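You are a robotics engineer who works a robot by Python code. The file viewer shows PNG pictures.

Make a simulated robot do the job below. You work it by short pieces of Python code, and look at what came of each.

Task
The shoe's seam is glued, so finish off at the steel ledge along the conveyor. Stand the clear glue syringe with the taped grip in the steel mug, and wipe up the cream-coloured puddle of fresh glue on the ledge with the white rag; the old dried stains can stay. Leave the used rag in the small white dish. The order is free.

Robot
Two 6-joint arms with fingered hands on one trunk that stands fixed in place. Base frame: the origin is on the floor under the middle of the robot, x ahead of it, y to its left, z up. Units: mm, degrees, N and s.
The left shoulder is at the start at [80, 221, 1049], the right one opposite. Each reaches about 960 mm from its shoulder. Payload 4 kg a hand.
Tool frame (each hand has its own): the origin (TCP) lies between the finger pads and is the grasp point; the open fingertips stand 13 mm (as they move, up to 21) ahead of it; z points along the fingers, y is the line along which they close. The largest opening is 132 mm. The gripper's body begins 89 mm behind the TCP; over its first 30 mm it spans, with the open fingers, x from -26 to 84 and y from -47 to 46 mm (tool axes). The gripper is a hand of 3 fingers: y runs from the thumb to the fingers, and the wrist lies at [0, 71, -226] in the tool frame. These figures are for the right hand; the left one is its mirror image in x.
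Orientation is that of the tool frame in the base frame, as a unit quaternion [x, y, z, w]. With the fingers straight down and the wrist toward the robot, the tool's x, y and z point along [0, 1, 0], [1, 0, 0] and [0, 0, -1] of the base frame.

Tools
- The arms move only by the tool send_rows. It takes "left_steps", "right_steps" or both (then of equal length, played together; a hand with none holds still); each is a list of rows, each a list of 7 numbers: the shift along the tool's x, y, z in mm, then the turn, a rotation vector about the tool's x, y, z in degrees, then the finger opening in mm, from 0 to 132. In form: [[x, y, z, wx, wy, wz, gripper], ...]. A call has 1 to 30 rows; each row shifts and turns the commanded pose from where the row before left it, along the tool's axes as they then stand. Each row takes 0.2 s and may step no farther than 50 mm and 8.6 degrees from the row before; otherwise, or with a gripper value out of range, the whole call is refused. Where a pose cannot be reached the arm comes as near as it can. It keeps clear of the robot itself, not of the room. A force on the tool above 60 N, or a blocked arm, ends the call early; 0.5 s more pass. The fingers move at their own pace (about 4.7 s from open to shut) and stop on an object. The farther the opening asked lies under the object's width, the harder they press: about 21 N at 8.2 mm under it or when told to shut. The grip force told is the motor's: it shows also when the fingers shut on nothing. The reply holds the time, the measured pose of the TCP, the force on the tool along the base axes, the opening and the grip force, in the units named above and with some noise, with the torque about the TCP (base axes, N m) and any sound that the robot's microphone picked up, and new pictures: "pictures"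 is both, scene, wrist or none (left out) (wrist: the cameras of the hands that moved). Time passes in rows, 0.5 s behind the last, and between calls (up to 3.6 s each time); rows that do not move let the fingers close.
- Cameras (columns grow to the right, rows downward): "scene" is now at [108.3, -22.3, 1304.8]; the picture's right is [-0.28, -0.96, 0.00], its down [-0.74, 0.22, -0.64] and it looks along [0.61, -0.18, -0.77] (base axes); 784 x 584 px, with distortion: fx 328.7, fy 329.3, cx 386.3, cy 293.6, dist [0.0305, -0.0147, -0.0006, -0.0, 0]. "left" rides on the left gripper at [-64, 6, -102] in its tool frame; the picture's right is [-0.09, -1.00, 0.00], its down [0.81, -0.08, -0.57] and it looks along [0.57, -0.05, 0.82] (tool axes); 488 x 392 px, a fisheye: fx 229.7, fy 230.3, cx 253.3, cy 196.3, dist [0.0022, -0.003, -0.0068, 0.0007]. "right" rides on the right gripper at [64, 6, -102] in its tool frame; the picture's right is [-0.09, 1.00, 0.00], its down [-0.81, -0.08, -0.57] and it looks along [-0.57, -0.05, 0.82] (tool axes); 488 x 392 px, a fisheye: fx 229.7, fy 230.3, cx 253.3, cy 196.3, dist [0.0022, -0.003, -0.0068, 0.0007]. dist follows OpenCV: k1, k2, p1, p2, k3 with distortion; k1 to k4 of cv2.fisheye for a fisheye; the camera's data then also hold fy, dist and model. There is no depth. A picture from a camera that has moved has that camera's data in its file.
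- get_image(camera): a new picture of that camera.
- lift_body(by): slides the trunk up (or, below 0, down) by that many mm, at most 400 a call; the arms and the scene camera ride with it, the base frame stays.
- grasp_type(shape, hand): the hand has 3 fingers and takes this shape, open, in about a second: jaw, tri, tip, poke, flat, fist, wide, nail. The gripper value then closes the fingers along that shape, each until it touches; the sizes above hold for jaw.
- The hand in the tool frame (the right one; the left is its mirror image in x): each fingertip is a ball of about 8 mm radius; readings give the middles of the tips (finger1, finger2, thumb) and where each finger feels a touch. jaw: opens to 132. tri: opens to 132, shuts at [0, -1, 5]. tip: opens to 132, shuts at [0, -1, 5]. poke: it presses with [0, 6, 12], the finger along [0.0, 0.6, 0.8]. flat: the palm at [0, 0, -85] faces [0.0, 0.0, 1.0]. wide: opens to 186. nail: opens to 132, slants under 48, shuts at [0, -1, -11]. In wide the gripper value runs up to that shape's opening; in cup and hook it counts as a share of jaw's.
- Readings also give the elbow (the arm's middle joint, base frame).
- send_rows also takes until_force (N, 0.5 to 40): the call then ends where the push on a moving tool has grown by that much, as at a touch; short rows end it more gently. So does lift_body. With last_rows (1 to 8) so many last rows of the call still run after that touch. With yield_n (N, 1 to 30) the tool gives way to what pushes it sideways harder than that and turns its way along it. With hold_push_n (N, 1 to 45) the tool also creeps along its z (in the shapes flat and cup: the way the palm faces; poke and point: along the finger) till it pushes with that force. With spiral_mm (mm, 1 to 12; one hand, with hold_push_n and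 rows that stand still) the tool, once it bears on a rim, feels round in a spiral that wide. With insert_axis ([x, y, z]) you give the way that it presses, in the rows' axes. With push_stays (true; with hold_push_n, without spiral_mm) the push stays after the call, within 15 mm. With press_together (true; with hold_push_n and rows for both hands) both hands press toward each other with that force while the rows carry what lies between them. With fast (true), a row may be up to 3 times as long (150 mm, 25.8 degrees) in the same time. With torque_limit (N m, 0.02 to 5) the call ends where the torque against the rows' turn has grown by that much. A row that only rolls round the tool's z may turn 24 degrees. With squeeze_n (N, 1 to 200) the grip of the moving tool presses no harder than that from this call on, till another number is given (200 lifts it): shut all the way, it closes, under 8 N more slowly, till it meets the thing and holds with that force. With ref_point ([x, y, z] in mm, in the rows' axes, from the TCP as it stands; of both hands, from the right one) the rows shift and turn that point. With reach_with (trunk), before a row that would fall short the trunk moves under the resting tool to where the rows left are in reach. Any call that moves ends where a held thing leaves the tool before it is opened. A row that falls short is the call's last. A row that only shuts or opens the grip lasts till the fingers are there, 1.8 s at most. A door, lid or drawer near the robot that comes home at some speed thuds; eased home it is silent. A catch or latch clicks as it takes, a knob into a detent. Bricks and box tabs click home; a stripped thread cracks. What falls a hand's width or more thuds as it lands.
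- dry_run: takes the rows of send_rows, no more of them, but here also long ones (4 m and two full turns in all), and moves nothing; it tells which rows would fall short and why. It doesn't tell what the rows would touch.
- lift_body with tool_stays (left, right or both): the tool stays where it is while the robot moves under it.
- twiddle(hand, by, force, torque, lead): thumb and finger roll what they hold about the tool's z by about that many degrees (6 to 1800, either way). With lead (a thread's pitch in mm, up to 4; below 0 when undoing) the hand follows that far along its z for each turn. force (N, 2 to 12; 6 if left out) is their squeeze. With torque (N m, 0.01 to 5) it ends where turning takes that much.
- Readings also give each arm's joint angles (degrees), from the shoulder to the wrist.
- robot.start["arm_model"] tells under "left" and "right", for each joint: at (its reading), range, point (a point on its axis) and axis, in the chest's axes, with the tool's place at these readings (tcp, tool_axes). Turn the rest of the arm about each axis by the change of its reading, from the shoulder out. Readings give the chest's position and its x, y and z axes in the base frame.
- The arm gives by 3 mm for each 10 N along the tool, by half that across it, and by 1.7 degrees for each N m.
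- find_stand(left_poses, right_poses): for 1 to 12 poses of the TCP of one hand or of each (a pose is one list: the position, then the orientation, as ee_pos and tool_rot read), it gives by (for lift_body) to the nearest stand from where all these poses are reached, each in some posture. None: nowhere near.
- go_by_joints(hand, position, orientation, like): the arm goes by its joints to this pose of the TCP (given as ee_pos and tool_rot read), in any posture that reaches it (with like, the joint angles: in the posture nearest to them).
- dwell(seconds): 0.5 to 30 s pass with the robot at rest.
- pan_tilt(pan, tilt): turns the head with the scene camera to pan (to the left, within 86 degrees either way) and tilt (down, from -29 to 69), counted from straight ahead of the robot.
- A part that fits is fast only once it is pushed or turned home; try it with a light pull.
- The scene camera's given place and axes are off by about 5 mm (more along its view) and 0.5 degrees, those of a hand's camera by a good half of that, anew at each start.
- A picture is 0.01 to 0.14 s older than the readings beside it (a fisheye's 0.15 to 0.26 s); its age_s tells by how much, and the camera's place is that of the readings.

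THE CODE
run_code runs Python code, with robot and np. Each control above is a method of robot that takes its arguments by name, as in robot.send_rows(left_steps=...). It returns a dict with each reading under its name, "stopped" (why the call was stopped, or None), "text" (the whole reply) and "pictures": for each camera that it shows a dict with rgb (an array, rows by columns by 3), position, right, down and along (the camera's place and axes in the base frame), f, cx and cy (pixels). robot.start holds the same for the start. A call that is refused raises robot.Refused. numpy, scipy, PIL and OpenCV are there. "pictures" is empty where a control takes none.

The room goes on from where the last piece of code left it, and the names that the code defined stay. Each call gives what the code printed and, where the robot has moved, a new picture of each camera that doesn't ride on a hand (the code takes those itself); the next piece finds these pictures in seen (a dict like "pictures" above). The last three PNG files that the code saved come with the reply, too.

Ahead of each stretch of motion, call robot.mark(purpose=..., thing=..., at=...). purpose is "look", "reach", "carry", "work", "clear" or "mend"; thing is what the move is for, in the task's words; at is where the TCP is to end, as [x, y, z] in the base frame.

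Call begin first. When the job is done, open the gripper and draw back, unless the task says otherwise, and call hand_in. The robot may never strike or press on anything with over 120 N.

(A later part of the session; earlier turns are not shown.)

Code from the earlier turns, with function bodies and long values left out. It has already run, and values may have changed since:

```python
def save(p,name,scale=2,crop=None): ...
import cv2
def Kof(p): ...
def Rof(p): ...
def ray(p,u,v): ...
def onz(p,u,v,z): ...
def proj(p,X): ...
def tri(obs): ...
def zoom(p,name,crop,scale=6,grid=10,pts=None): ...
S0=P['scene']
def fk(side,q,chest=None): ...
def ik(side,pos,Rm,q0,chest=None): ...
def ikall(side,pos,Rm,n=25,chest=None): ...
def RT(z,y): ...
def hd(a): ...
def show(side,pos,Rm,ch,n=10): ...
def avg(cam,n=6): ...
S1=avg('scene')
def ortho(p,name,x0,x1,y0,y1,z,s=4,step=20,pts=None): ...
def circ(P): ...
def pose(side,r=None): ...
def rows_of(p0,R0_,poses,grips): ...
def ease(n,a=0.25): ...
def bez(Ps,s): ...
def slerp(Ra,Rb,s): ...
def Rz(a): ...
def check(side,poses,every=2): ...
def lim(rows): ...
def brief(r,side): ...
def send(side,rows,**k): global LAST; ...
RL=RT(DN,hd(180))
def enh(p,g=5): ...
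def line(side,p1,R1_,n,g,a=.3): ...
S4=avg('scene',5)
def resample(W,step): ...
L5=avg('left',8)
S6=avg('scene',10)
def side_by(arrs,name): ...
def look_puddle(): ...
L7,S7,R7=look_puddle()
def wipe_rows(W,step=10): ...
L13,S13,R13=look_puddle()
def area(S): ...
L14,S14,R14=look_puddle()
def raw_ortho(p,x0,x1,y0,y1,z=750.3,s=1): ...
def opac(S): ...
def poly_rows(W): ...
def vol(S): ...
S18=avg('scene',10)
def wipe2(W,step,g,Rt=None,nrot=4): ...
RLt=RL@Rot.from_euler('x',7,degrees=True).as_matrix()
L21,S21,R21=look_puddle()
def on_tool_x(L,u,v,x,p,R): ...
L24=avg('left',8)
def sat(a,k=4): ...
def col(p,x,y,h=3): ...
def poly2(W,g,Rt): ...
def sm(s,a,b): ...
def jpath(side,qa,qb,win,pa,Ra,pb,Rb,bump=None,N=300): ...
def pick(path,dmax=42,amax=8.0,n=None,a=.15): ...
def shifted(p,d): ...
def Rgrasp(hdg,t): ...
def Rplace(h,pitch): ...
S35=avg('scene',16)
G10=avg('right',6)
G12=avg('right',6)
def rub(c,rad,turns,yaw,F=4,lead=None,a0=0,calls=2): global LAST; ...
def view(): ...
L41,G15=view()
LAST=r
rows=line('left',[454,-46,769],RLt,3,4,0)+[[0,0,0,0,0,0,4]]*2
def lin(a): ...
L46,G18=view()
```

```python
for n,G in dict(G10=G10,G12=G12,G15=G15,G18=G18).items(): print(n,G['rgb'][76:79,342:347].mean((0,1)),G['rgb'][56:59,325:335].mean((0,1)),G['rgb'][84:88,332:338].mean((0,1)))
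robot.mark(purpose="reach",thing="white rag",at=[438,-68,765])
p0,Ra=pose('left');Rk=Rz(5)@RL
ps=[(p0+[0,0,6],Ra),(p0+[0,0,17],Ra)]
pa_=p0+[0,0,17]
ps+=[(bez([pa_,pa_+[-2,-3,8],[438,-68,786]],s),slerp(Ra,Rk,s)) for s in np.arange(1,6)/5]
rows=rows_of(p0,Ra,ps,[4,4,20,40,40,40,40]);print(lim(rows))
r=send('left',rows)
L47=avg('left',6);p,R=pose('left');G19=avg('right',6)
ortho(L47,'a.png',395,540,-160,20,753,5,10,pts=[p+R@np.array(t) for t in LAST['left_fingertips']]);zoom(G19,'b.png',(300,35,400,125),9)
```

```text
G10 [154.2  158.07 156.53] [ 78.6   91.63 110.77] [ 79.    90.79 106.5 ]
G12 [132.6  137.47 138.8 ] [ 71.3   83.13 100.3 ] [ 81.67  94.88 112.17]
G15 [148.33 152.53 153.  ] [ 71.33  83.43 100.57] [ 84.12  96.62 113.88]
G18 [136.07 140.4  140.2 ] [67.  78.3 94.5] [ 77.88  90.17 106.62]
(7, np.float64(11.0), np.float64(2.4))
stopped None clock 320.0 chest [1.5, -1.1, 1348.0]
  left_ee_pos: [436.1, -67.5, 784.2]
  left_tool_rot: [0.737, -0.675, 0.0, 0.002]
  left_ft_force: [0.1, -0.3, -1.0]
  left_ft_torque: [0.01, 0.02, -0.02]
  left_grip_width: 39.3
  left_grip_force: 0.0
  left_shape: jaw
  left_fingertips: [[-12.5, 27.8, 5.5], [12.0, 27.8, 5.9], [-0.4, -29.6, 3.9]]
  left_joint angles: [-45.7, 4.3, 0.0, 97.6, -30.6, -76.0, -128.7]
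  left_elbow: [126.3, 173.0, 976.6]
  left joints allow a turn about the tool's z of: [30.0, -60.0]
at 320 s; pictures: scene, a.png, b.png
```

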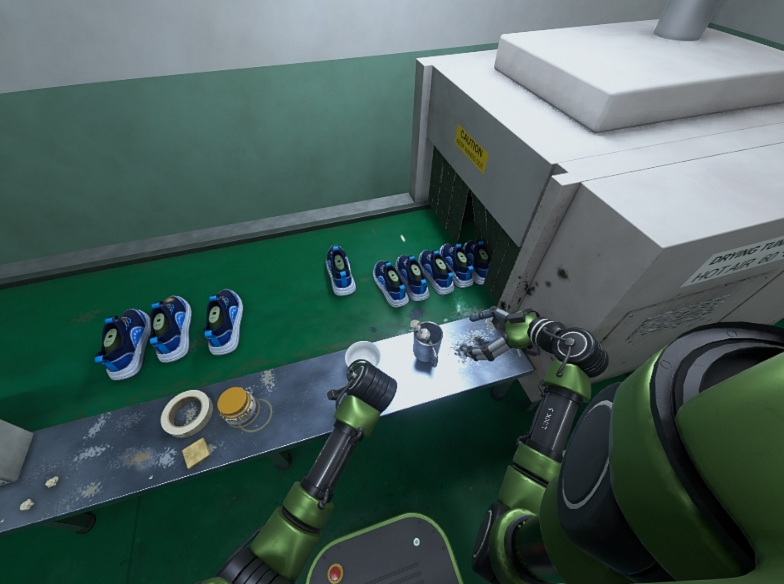

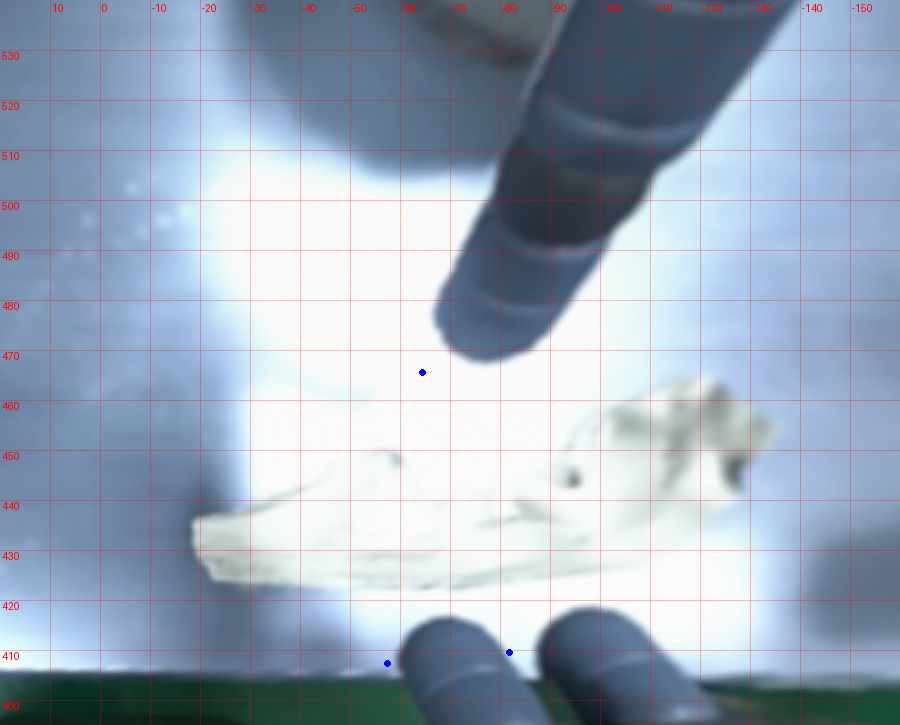

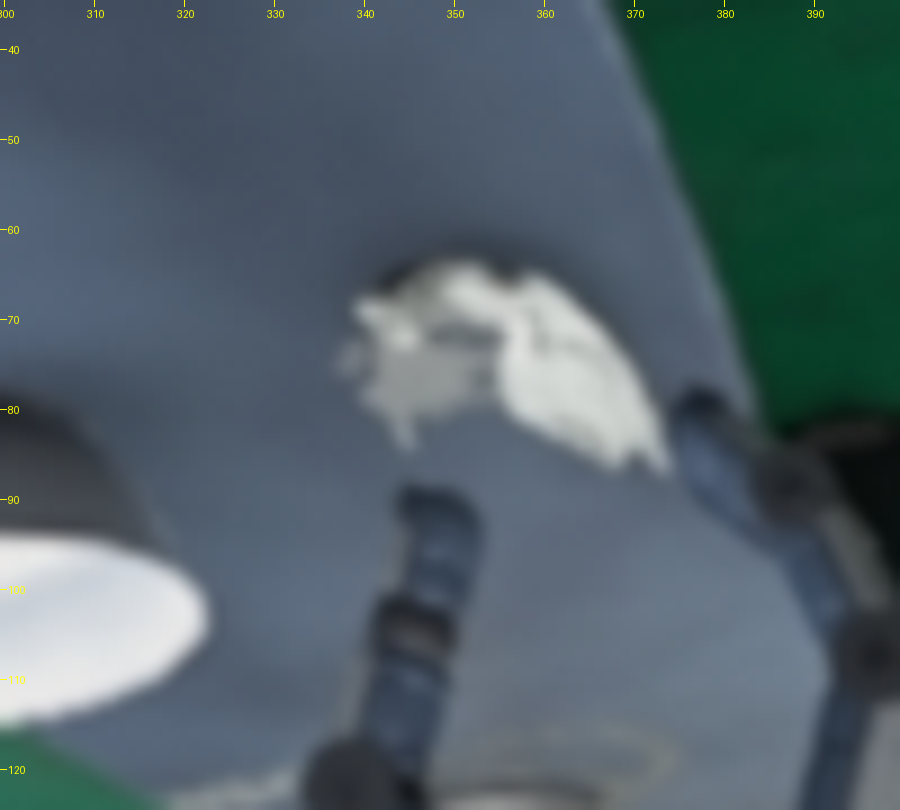

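```python
r=send('left',line('left',[436,-68,765.5],Rk,4,38))
r=send('left',[[0,0,0,0,0,0,0]]*2,squeeze_n=6)
L48=avg('left',5);G20=avg('right',6)
zoom(enh(L48,2),'a.png',(150,60,350,300),4);zoom(G20,'b.png',(300,35,400,125),9)
```

```text
stopped None clock 321.2 chest [1.5, -1.1, 1348.0]
  left_ee_pos: [436.2, -68.1, 766.8]
  left_tool_rot: [0.737, -0.675, -0.001, 0.002]
  left_ft_force: [0.6, 0.1, 0.3]
  left_ft_torque: [-0.04, -0.01, 0.02]
  left_grip_width: 37.8
  left_grip_force: 0.1
  left_shape: jaw
  left_fingertips: [[-11.8, 26.7, 4.8], [11.6, 26.8, 5.6], [-0.2, -27.9, 4.0]]
  left_joint angles: [-45.9, 4.3, 0.0, 94.8, -31.1, -73.7, -127.0]
  left_elbow: [125.4, 173.4, 977.9]
  left joints allow a turn about the tool's z of: [30.0, -70.0]
stopped None clock 323.6 chest [1.5, -1.1, 1348.0]
  left_ee_pos: [436.1, -68.1, 766.7]
  left_tool_rot: [0.737, -0.675, -0.001, 0.002]
  left_ft_force: [-0.4, -0.8, 0.6]
  left_mean force: [-0.07, 0.16, 0.2]
  left_ft_torque: [-0.01, -0.02, -0.01]
  left_grip_width: 0.0
  left_grip_force: 5.8
  left_shape: jaw
  left_fingertips: [[-12.5, 4.1, 5.2], [11.9, 3.6, 5.5], [-0.2, -4.3, 5.1]]
  left_joint angles: [-45.9, 4.3, 0.0, 94.8, -31.2, -73.7, -127.0]
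  left_elbow: [125.4, 173.4, 977.9]
  left joints allow a turn about the tool's z of: [30.0, -70.0]
at 324 s; pictures: scene, a.png, b.png
```

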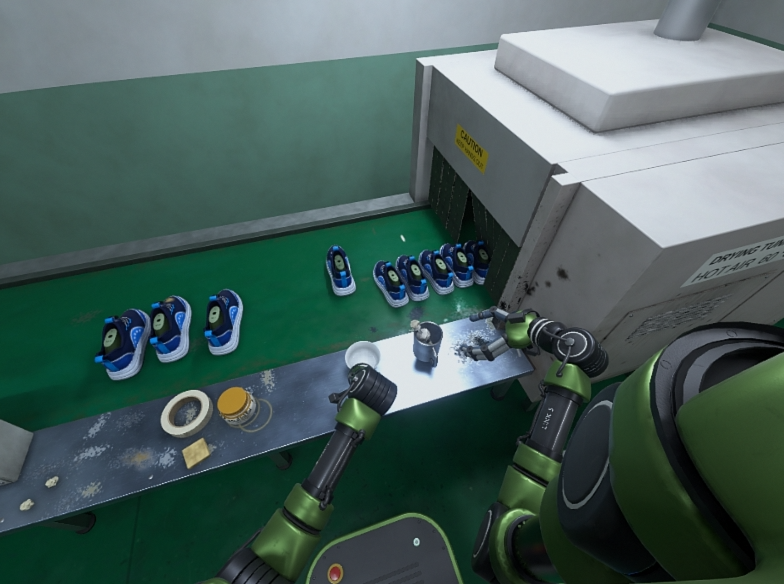

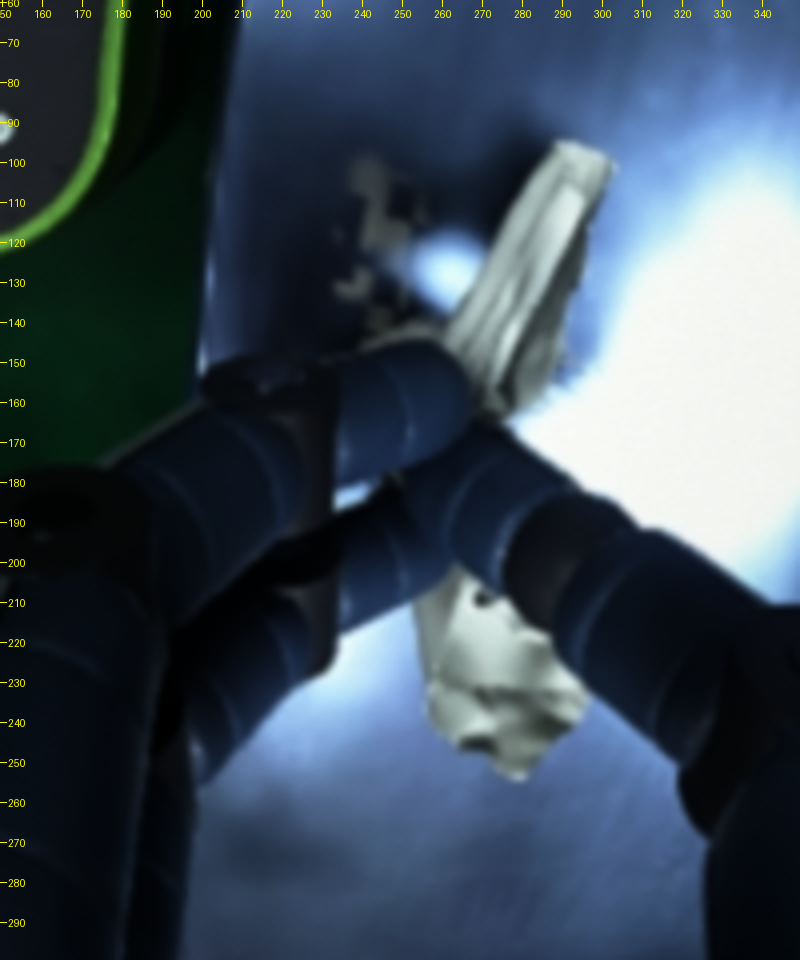

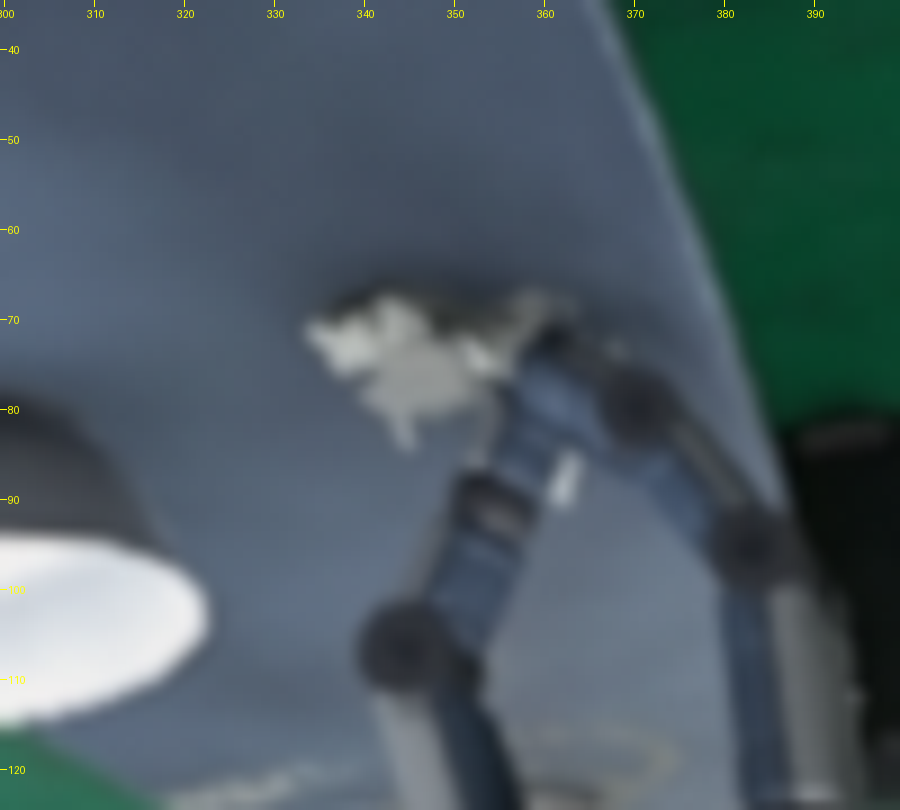

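```python
robot.mark(purpose="carry",thing="white rag",at=[560,-86,785])
p0,Ra=pose('left')
r=send('left',rows_of(p0,Ra,[(p0+[0,0,d],Ra) for d in (4,11,19)],0))
L49=avg('left',5);G21=avg('right',6)
zoom(enh(L49,2),'a.png',(150,60,350,300),4);zoom(G21,'b.png',(300,35,400,125),9)
```

```text
stopped None clock 324.9 chest [1.5, -1.0, 1348.0]
  left_ee_pos: [437.1, -68.0, 785.3]
  left_tool_rot: [0.737, -0.675, -0.001, 0.002]
  left_ft_force: [-0.5, -0.8, 0.3]
  left_ft_torque: [-0.04, 0.02, -0.02]
  left_grip_width: 0.0
  left_grip_force: 5.4
  left_shape: jaw
  left_fingertips: [[-12.5, 4.1, 5.2], [11.9, 3.6, 5.5], [-0.2, -4.3, 5.1]]
  left_joint angles: [-45.8, 4.4, 0.0, 97.6, -30.7, -76.2, -128.6]
  left_elbow: [124.8, 171.9, 975.8]
  left joints allow a turn about the tool's z of: [30.0, -60.0]
at 325 s; pictures: scene, a.png, b.png
```

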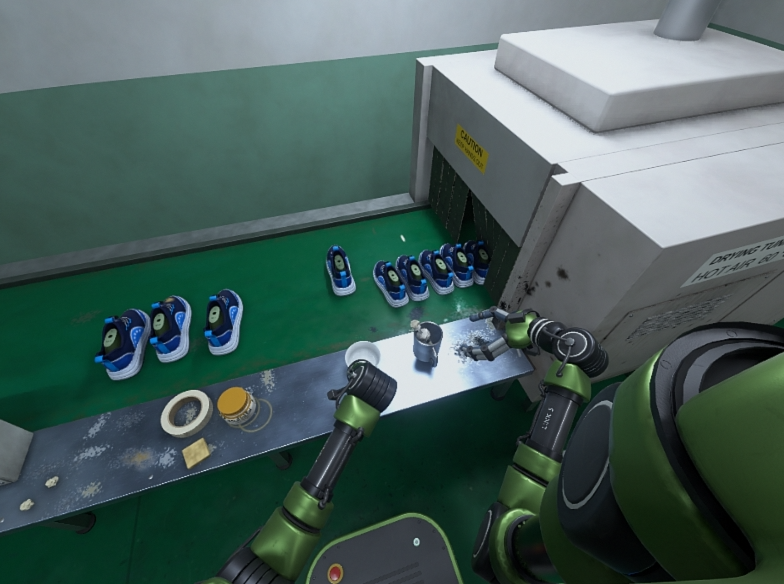

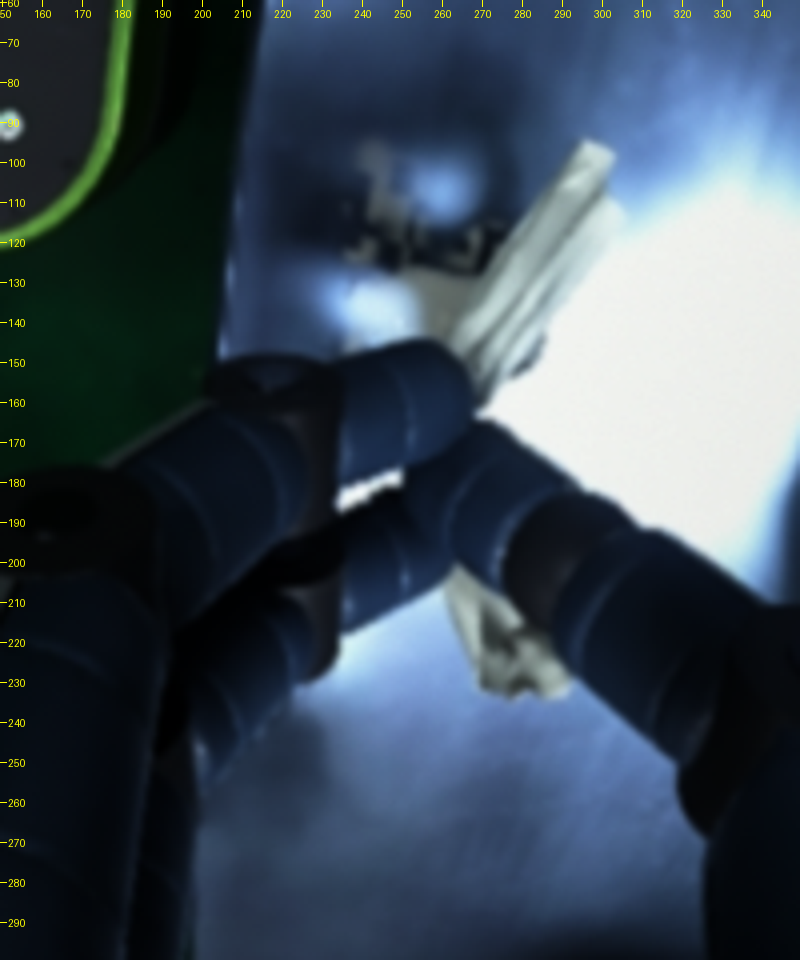

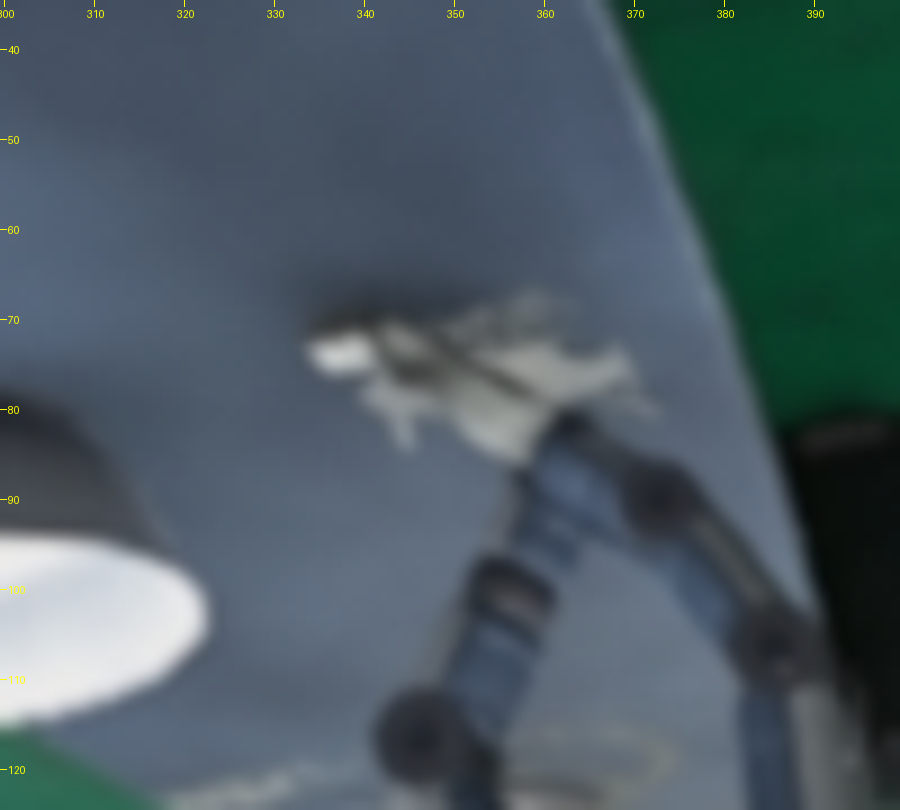

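```python
p0,Ra=pose('left')
pd=np.array([553,-85,838.])
ps=[(bez([p0,p0+[8,0,70],pd+[-55,5,14],pd],s),Rk) for s in ease(12,.25)]
rows=rows_of(p0,Ra,ps,0);print(lim(rows));print([p.round(0).tolist() for p,R in ps])
t=robot.dry_run(left_steps=rows)['text'];print(t)
if 'fall short' not in t:
    r=send('left',rows)
    L50=avg('left',8);G22=avg('right',8);S50=avg('scene',8)
    save(L50,'a.png');zoom(G22,'b.png',(255,50,390,150),8);ortho(L50,'c.png',395,640,-160,20,750.3,4,10)
```

```text
(12, np.float64(17.6), np.float64(0.26))
[[438.0, -68.0, 789.0], [440.0, -68.0, 800.0], [445.0, -69.0, 814.0], [453.0, -70.0, 828.0], [464.0, -72.0, 837.0], [477.0, -75.0, 843.0], [492.0, -77.0, 846.0], [509.0, -80.0, 846.0], [526.0, -82.0, 844.0], [541.0, -84.0, 841.0], [550.0, -85.0, 839.0], [553.0, -85.0, 838.0]]
every row is in reach
left fingertips at the last pose, as now bent (base frame): [[548.0, -73.0, 833.0], [551.0, -97.0, 833.0], [558.0, -84.0, 834.0]]
stopped None clock 327.9 chest [2.0, -1.0, 1346.7]
  left_ee_pos: [552.1, -84.4, 838.9]
  left_tool_rot: [0.737, -0.676, 0.0, -0.005]
  left_ft_force: [0.6, -0.8, 0.0]
  left_ft_torque: [-0.01, 0.02, -0.01]
  left_grip_width: 0.0
  left_grip_force: 5.7
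  left_shape: jaw
  left_fingertips: [[-12.5, 4.1, 5.2], [11.9, 3.6, 5.5], [-0.2, -4.3, 5.1]]
  left_joint angles: [-38.1, 20.5, 0.0, 85.0, -27.4, -75.4, -137.2]
  left_elbow: [213.7, 117.1, 1013.1]
  left joints allow a turn about the tool's z of: [30.0, -80.0]
at 329 s; pictures: scene, a.png, b.png, c.png
```

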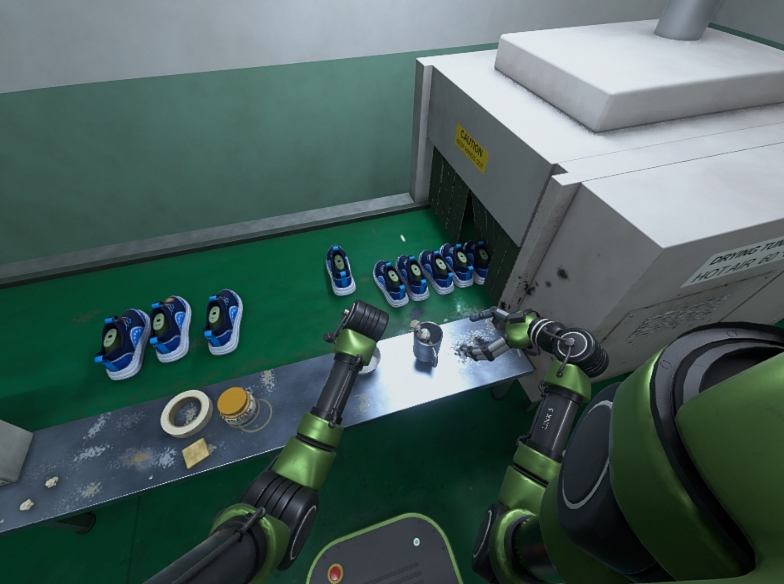

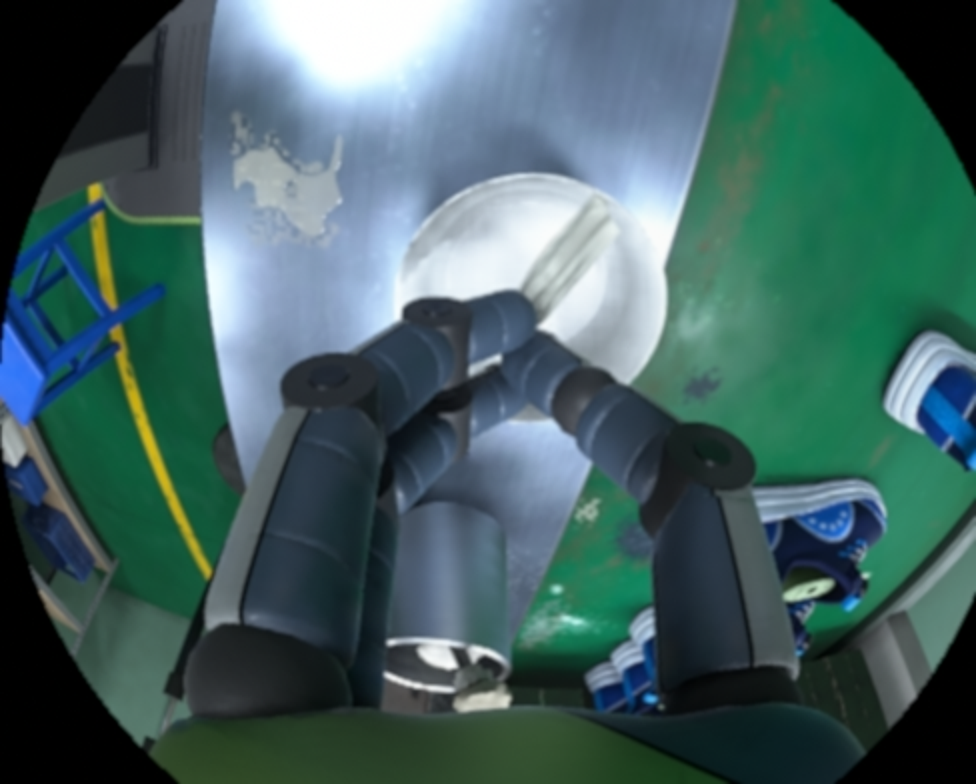

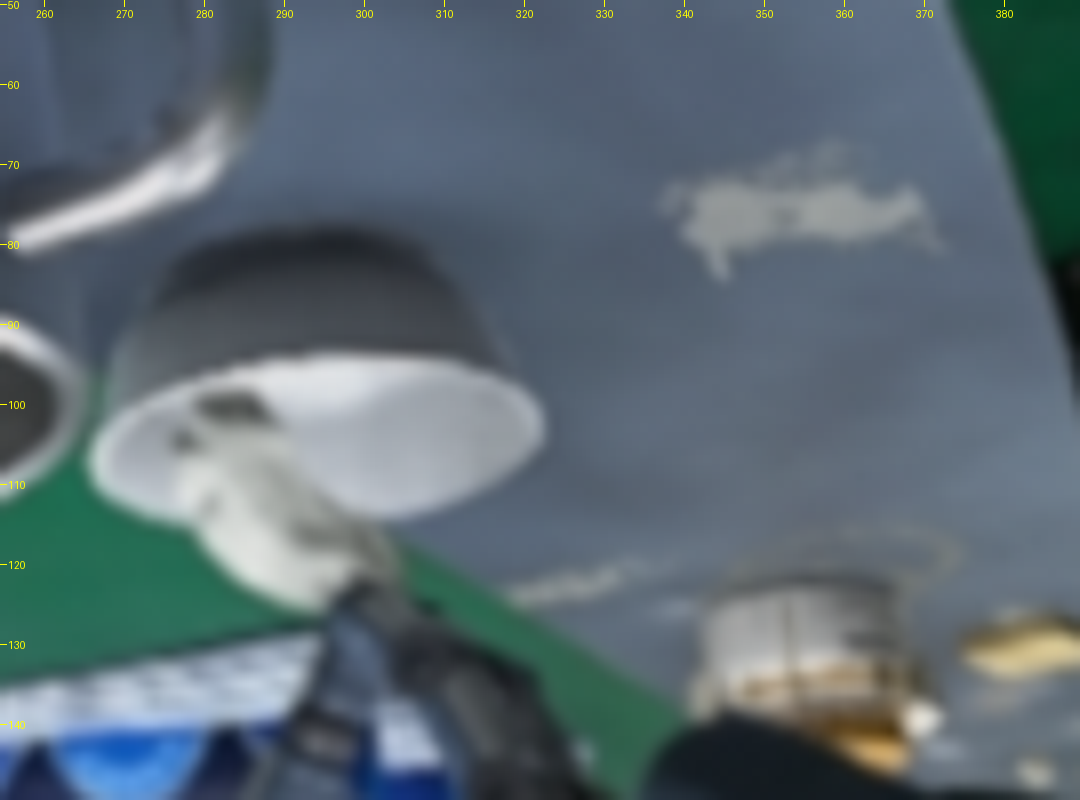

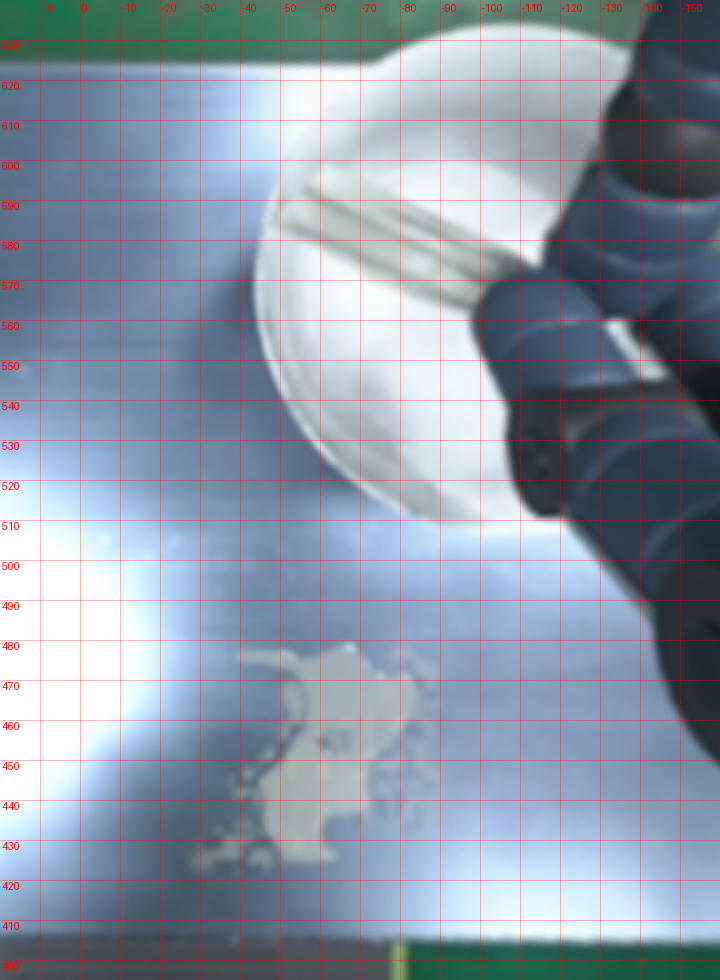

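```python
robot.mark(purpose="work",thing="white rag",at=[553,-85,838])
r=send('left',[[0,0,0,0,0,0,0]]*15,squeeze_n=200)
L51=avg('left',10);G23=avg('right',10)
side_by([cv2.resize(sat(enh(L,2)['rgb'][75:230,190:345],3),None,fx=4.5,fy=4.5,interpolation=cv2.INTER_CUBIC) for L in (L50,L51)],'a.png')
side_by([cv2.resize(sat(G['rgb'][70:140,260:330],3),None,fx=9,fy=9,interpolation=cv2.INTER_CUBIC) for G in (G22,G23)],'b.png')
ortho(L51,'c.png',410,495,-100,-15,750.3,10,10)
```

```text
stopped None clock 332.2 chest [2.1, -1.0, 1346.7]
  left_ee_pos: [552.2, -84.4, 839.0]
  left_tool_rot: [0.737, -0.676, 0.001, -0.004]
  left_ft_force: [-0.5, 0.2, -0.6]
  left_mean force: [0.02, 0.06, 0.01]
  left_ft_torque: [0.01, -0.02, -0.03]
  left_grip_width: 0.0
  left_grip_force: 21.1
  left_shape: jaw
  left_fingertips: [[-11.5, 3.3, 4.7], [12.3, 0.7, 4.4], [-0.1, -2.2, 2.5]]
  left_joint angles: [-38.1, 20.4, 0.0, 85.0, -27.4, -75.4, -137.2]
  left_elbow: [213.7, 117.1, 1013.1]
  left joints allow a turn about the tool's z of: [30.0, -80.0]
at 332 s; pictures: scene, a.png, b.png, c.png
```

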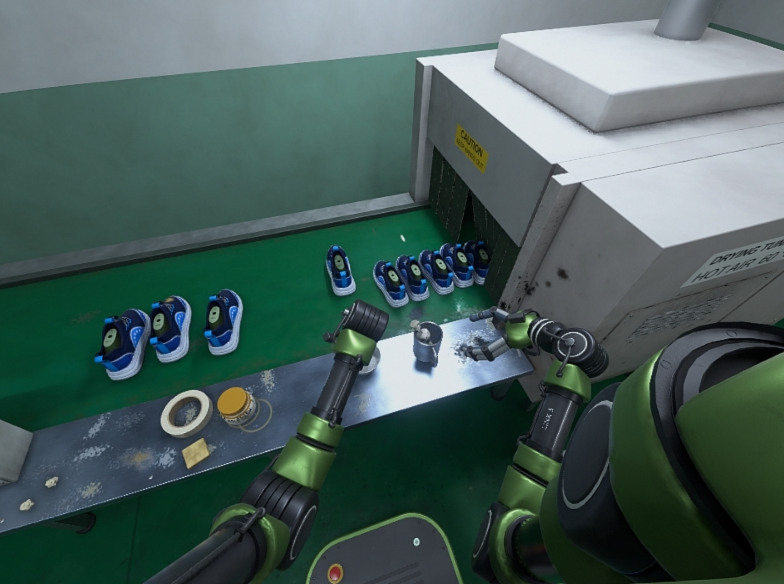

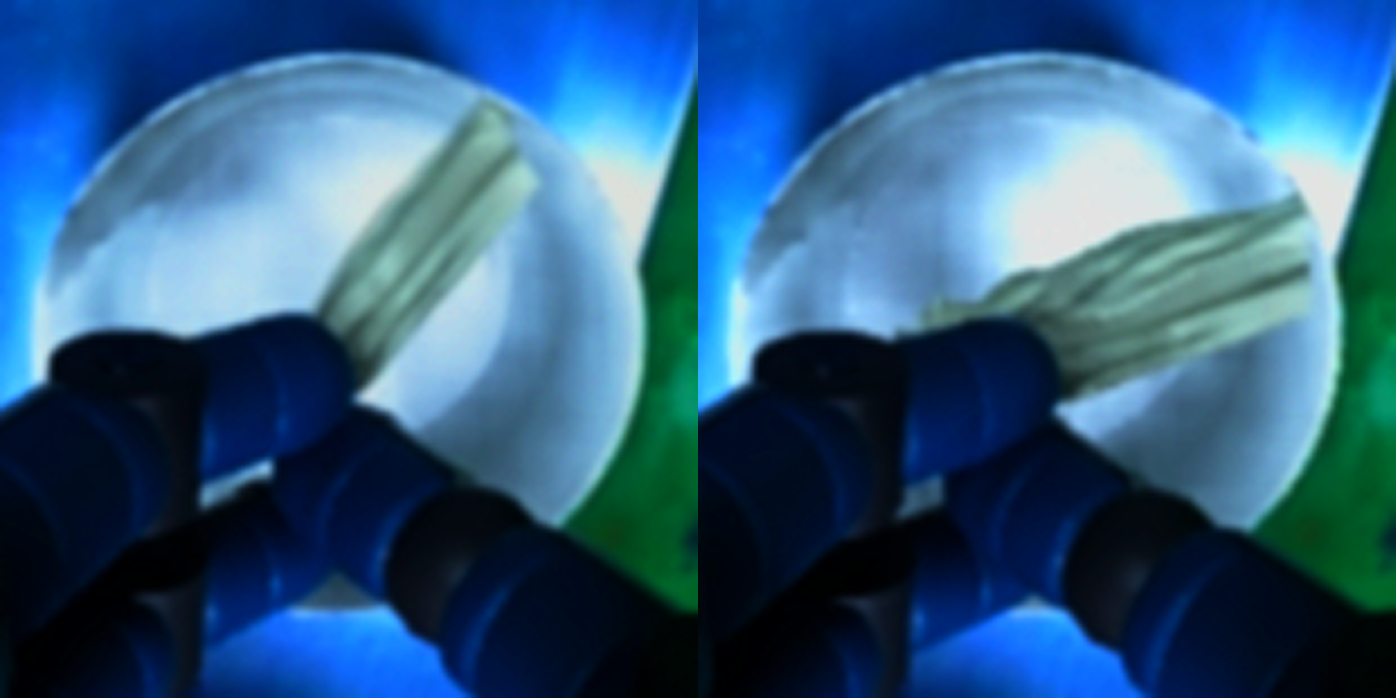

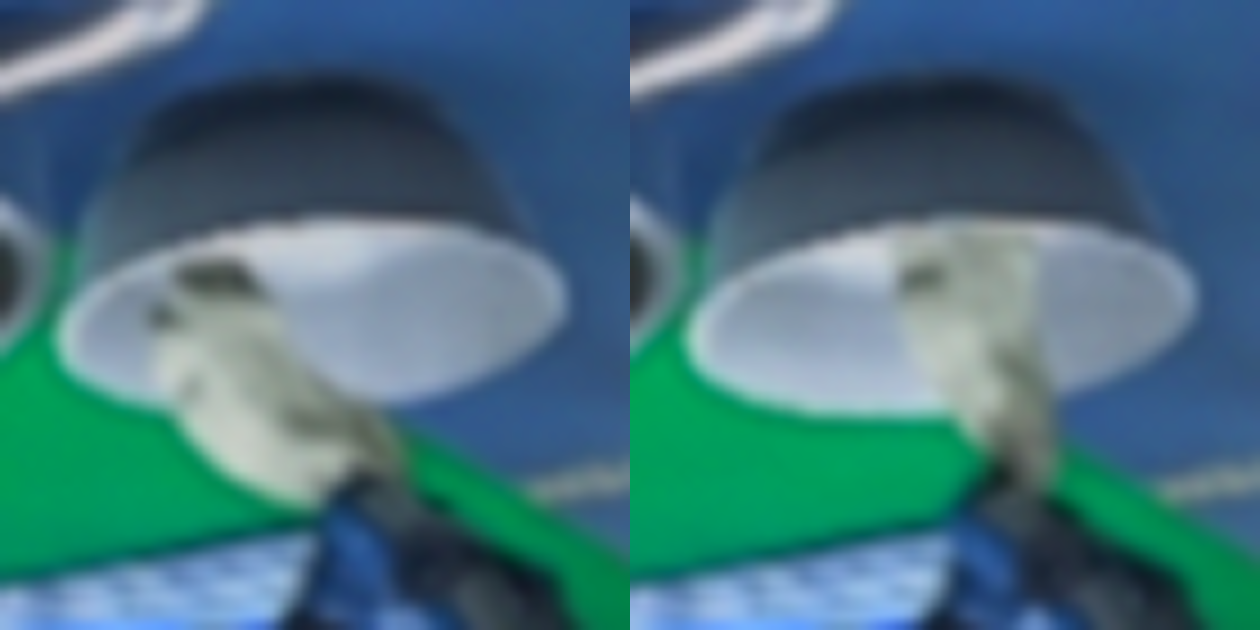

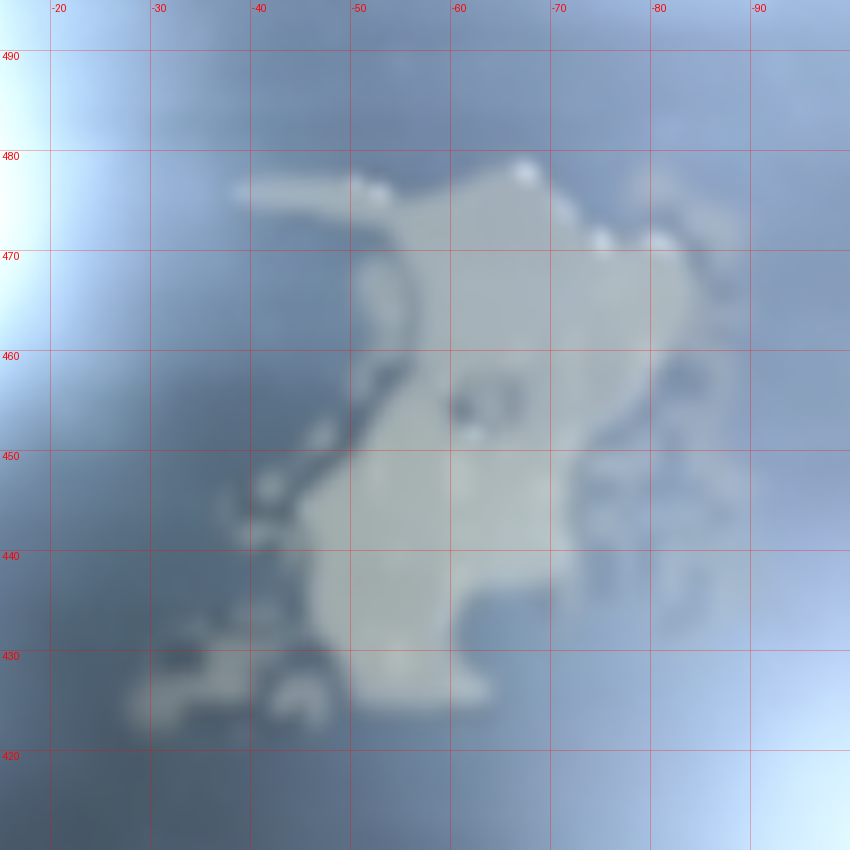

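```python
G24=avg('right',30);L52=avg('left',20);S52=avg('scene',20)
side_by([cv2.resize(sat(G['rgb'][88:135,270:315],k),None,fx=10,fy=10,interpolation=cv2.INTER_CUBIC) for G,k in ((G22,4),(G24,4),(G24,1))],'a.png')
q=dict(L52);q['rgb']=sat(L52['rgb'],3);zoom(q,'b.png',(190,80,345,225),7)
q=dict(S52);q['rgb']=sat(S52['rgb'],2);zoom(q,'c.png',(330,325,400,425),9)
```

```text
at 332 s; pictures: a.png, b.png, c.png
```

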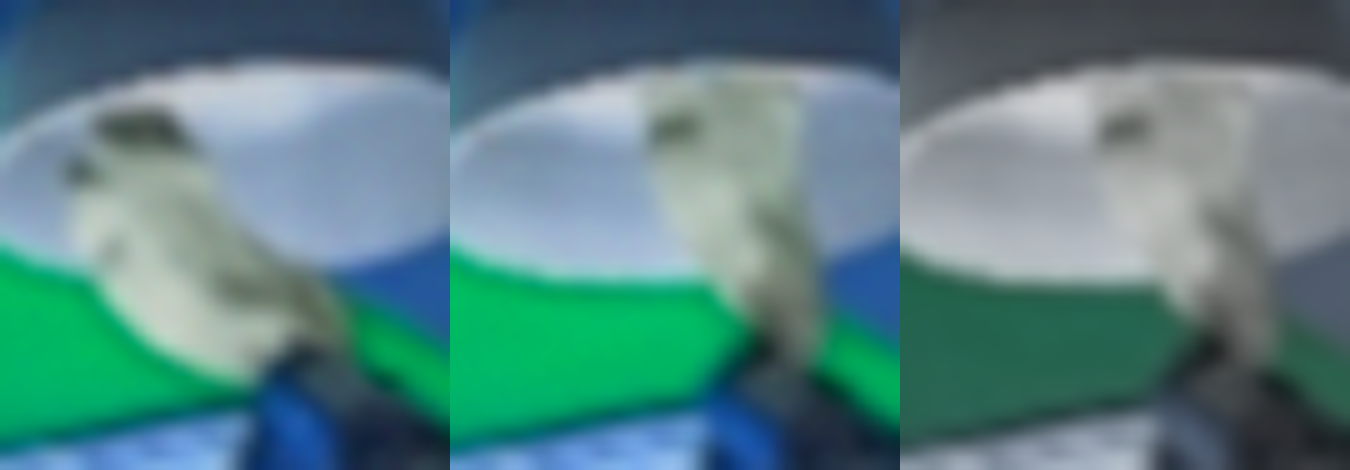

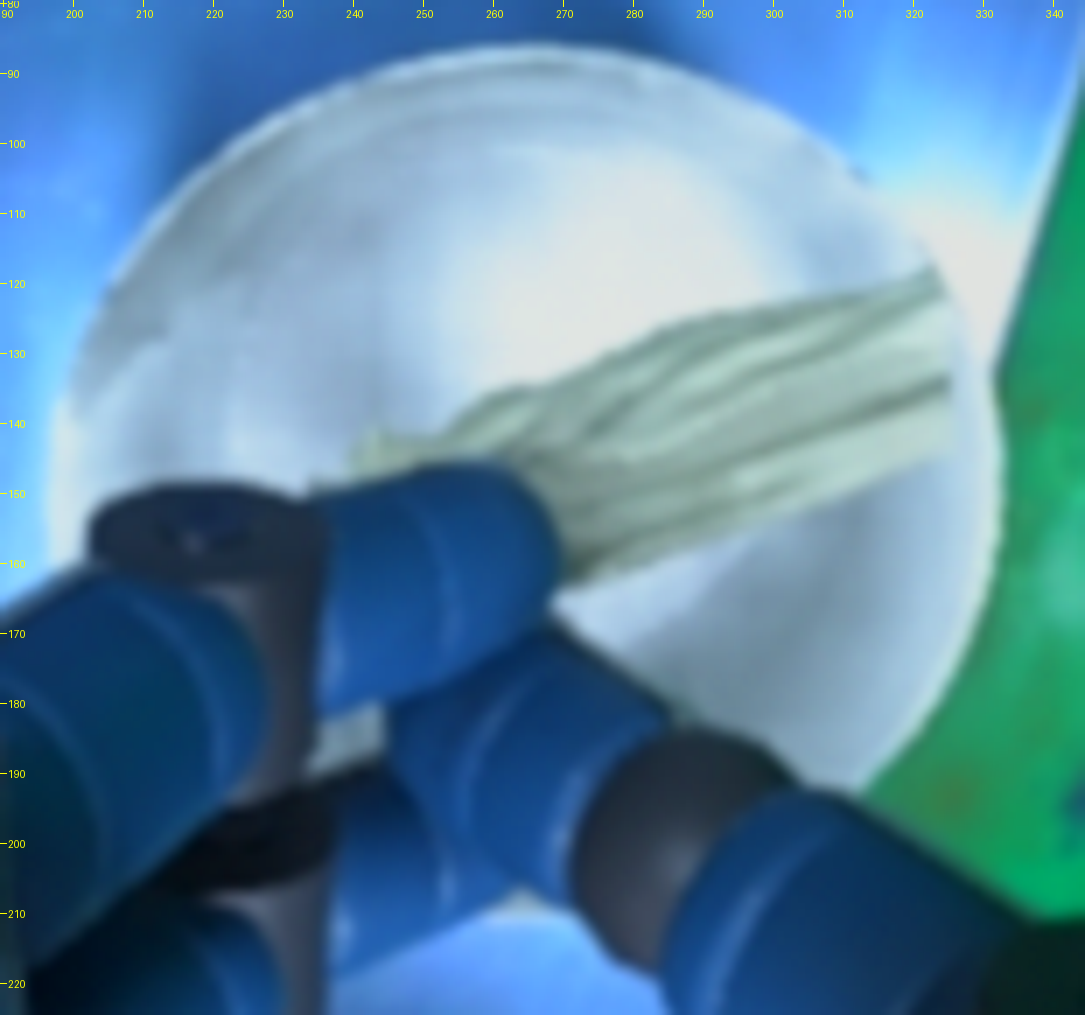

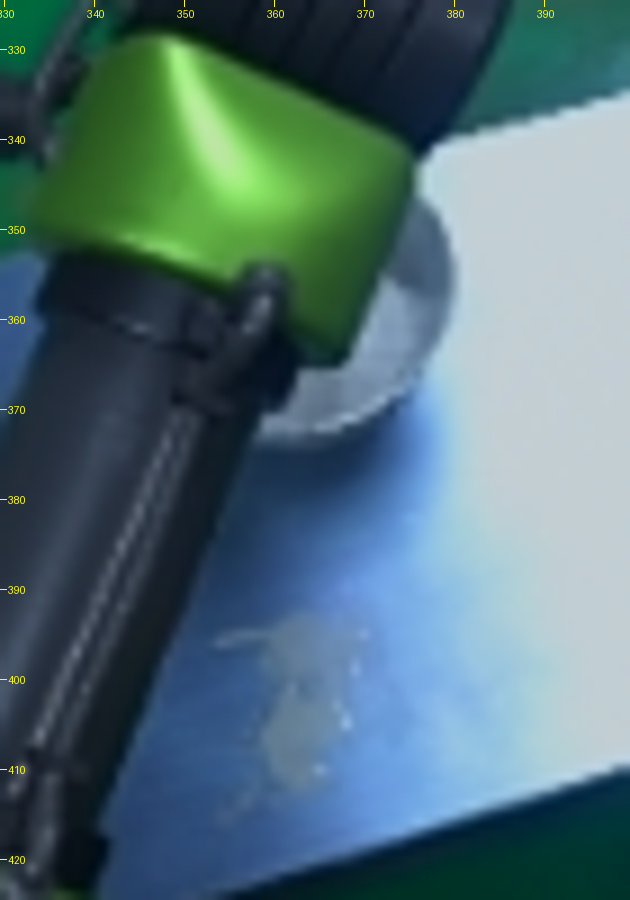

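```python
import inspect
print(pose('left')); print(pose('right'))
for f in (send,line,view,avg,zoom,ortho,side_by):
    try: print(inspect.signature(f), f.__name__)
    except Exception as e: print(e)
ps=robot.get_image(camera='scene')['pictures']['scene']
pl=robot.get_image(camera='left')['pictures']['left']
pr=robot.get_image(camera='right')['pictures']['right']
from PIL import Image
Image.fromarray(ps['rgb']).resize((1176,876),Image.LANCZOS).save('a.png')
Image.fromarray(pl['rgb']).resize((976,784),Image.LANCZOS).save('b.png')
Image.fromarray(pr['rgb']).resize((976,784),Image.LANCZOS).save('c.png')
```

```text
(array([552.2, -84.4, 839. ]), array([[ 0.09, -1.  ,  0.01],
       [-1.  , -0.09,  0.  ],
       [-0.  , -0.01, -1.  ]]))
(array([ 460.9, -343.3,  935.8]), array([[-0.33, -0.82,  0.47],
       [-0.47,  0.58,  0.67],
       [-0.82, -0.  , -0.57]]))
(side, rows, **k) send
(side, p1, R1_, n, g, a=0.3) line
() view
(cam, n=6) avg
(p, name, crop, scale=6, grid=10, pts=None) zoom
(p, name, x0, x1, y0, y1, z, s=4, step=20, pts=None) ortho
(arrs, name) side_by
at 332 s; pictures: a.png, b.png, c.png
```

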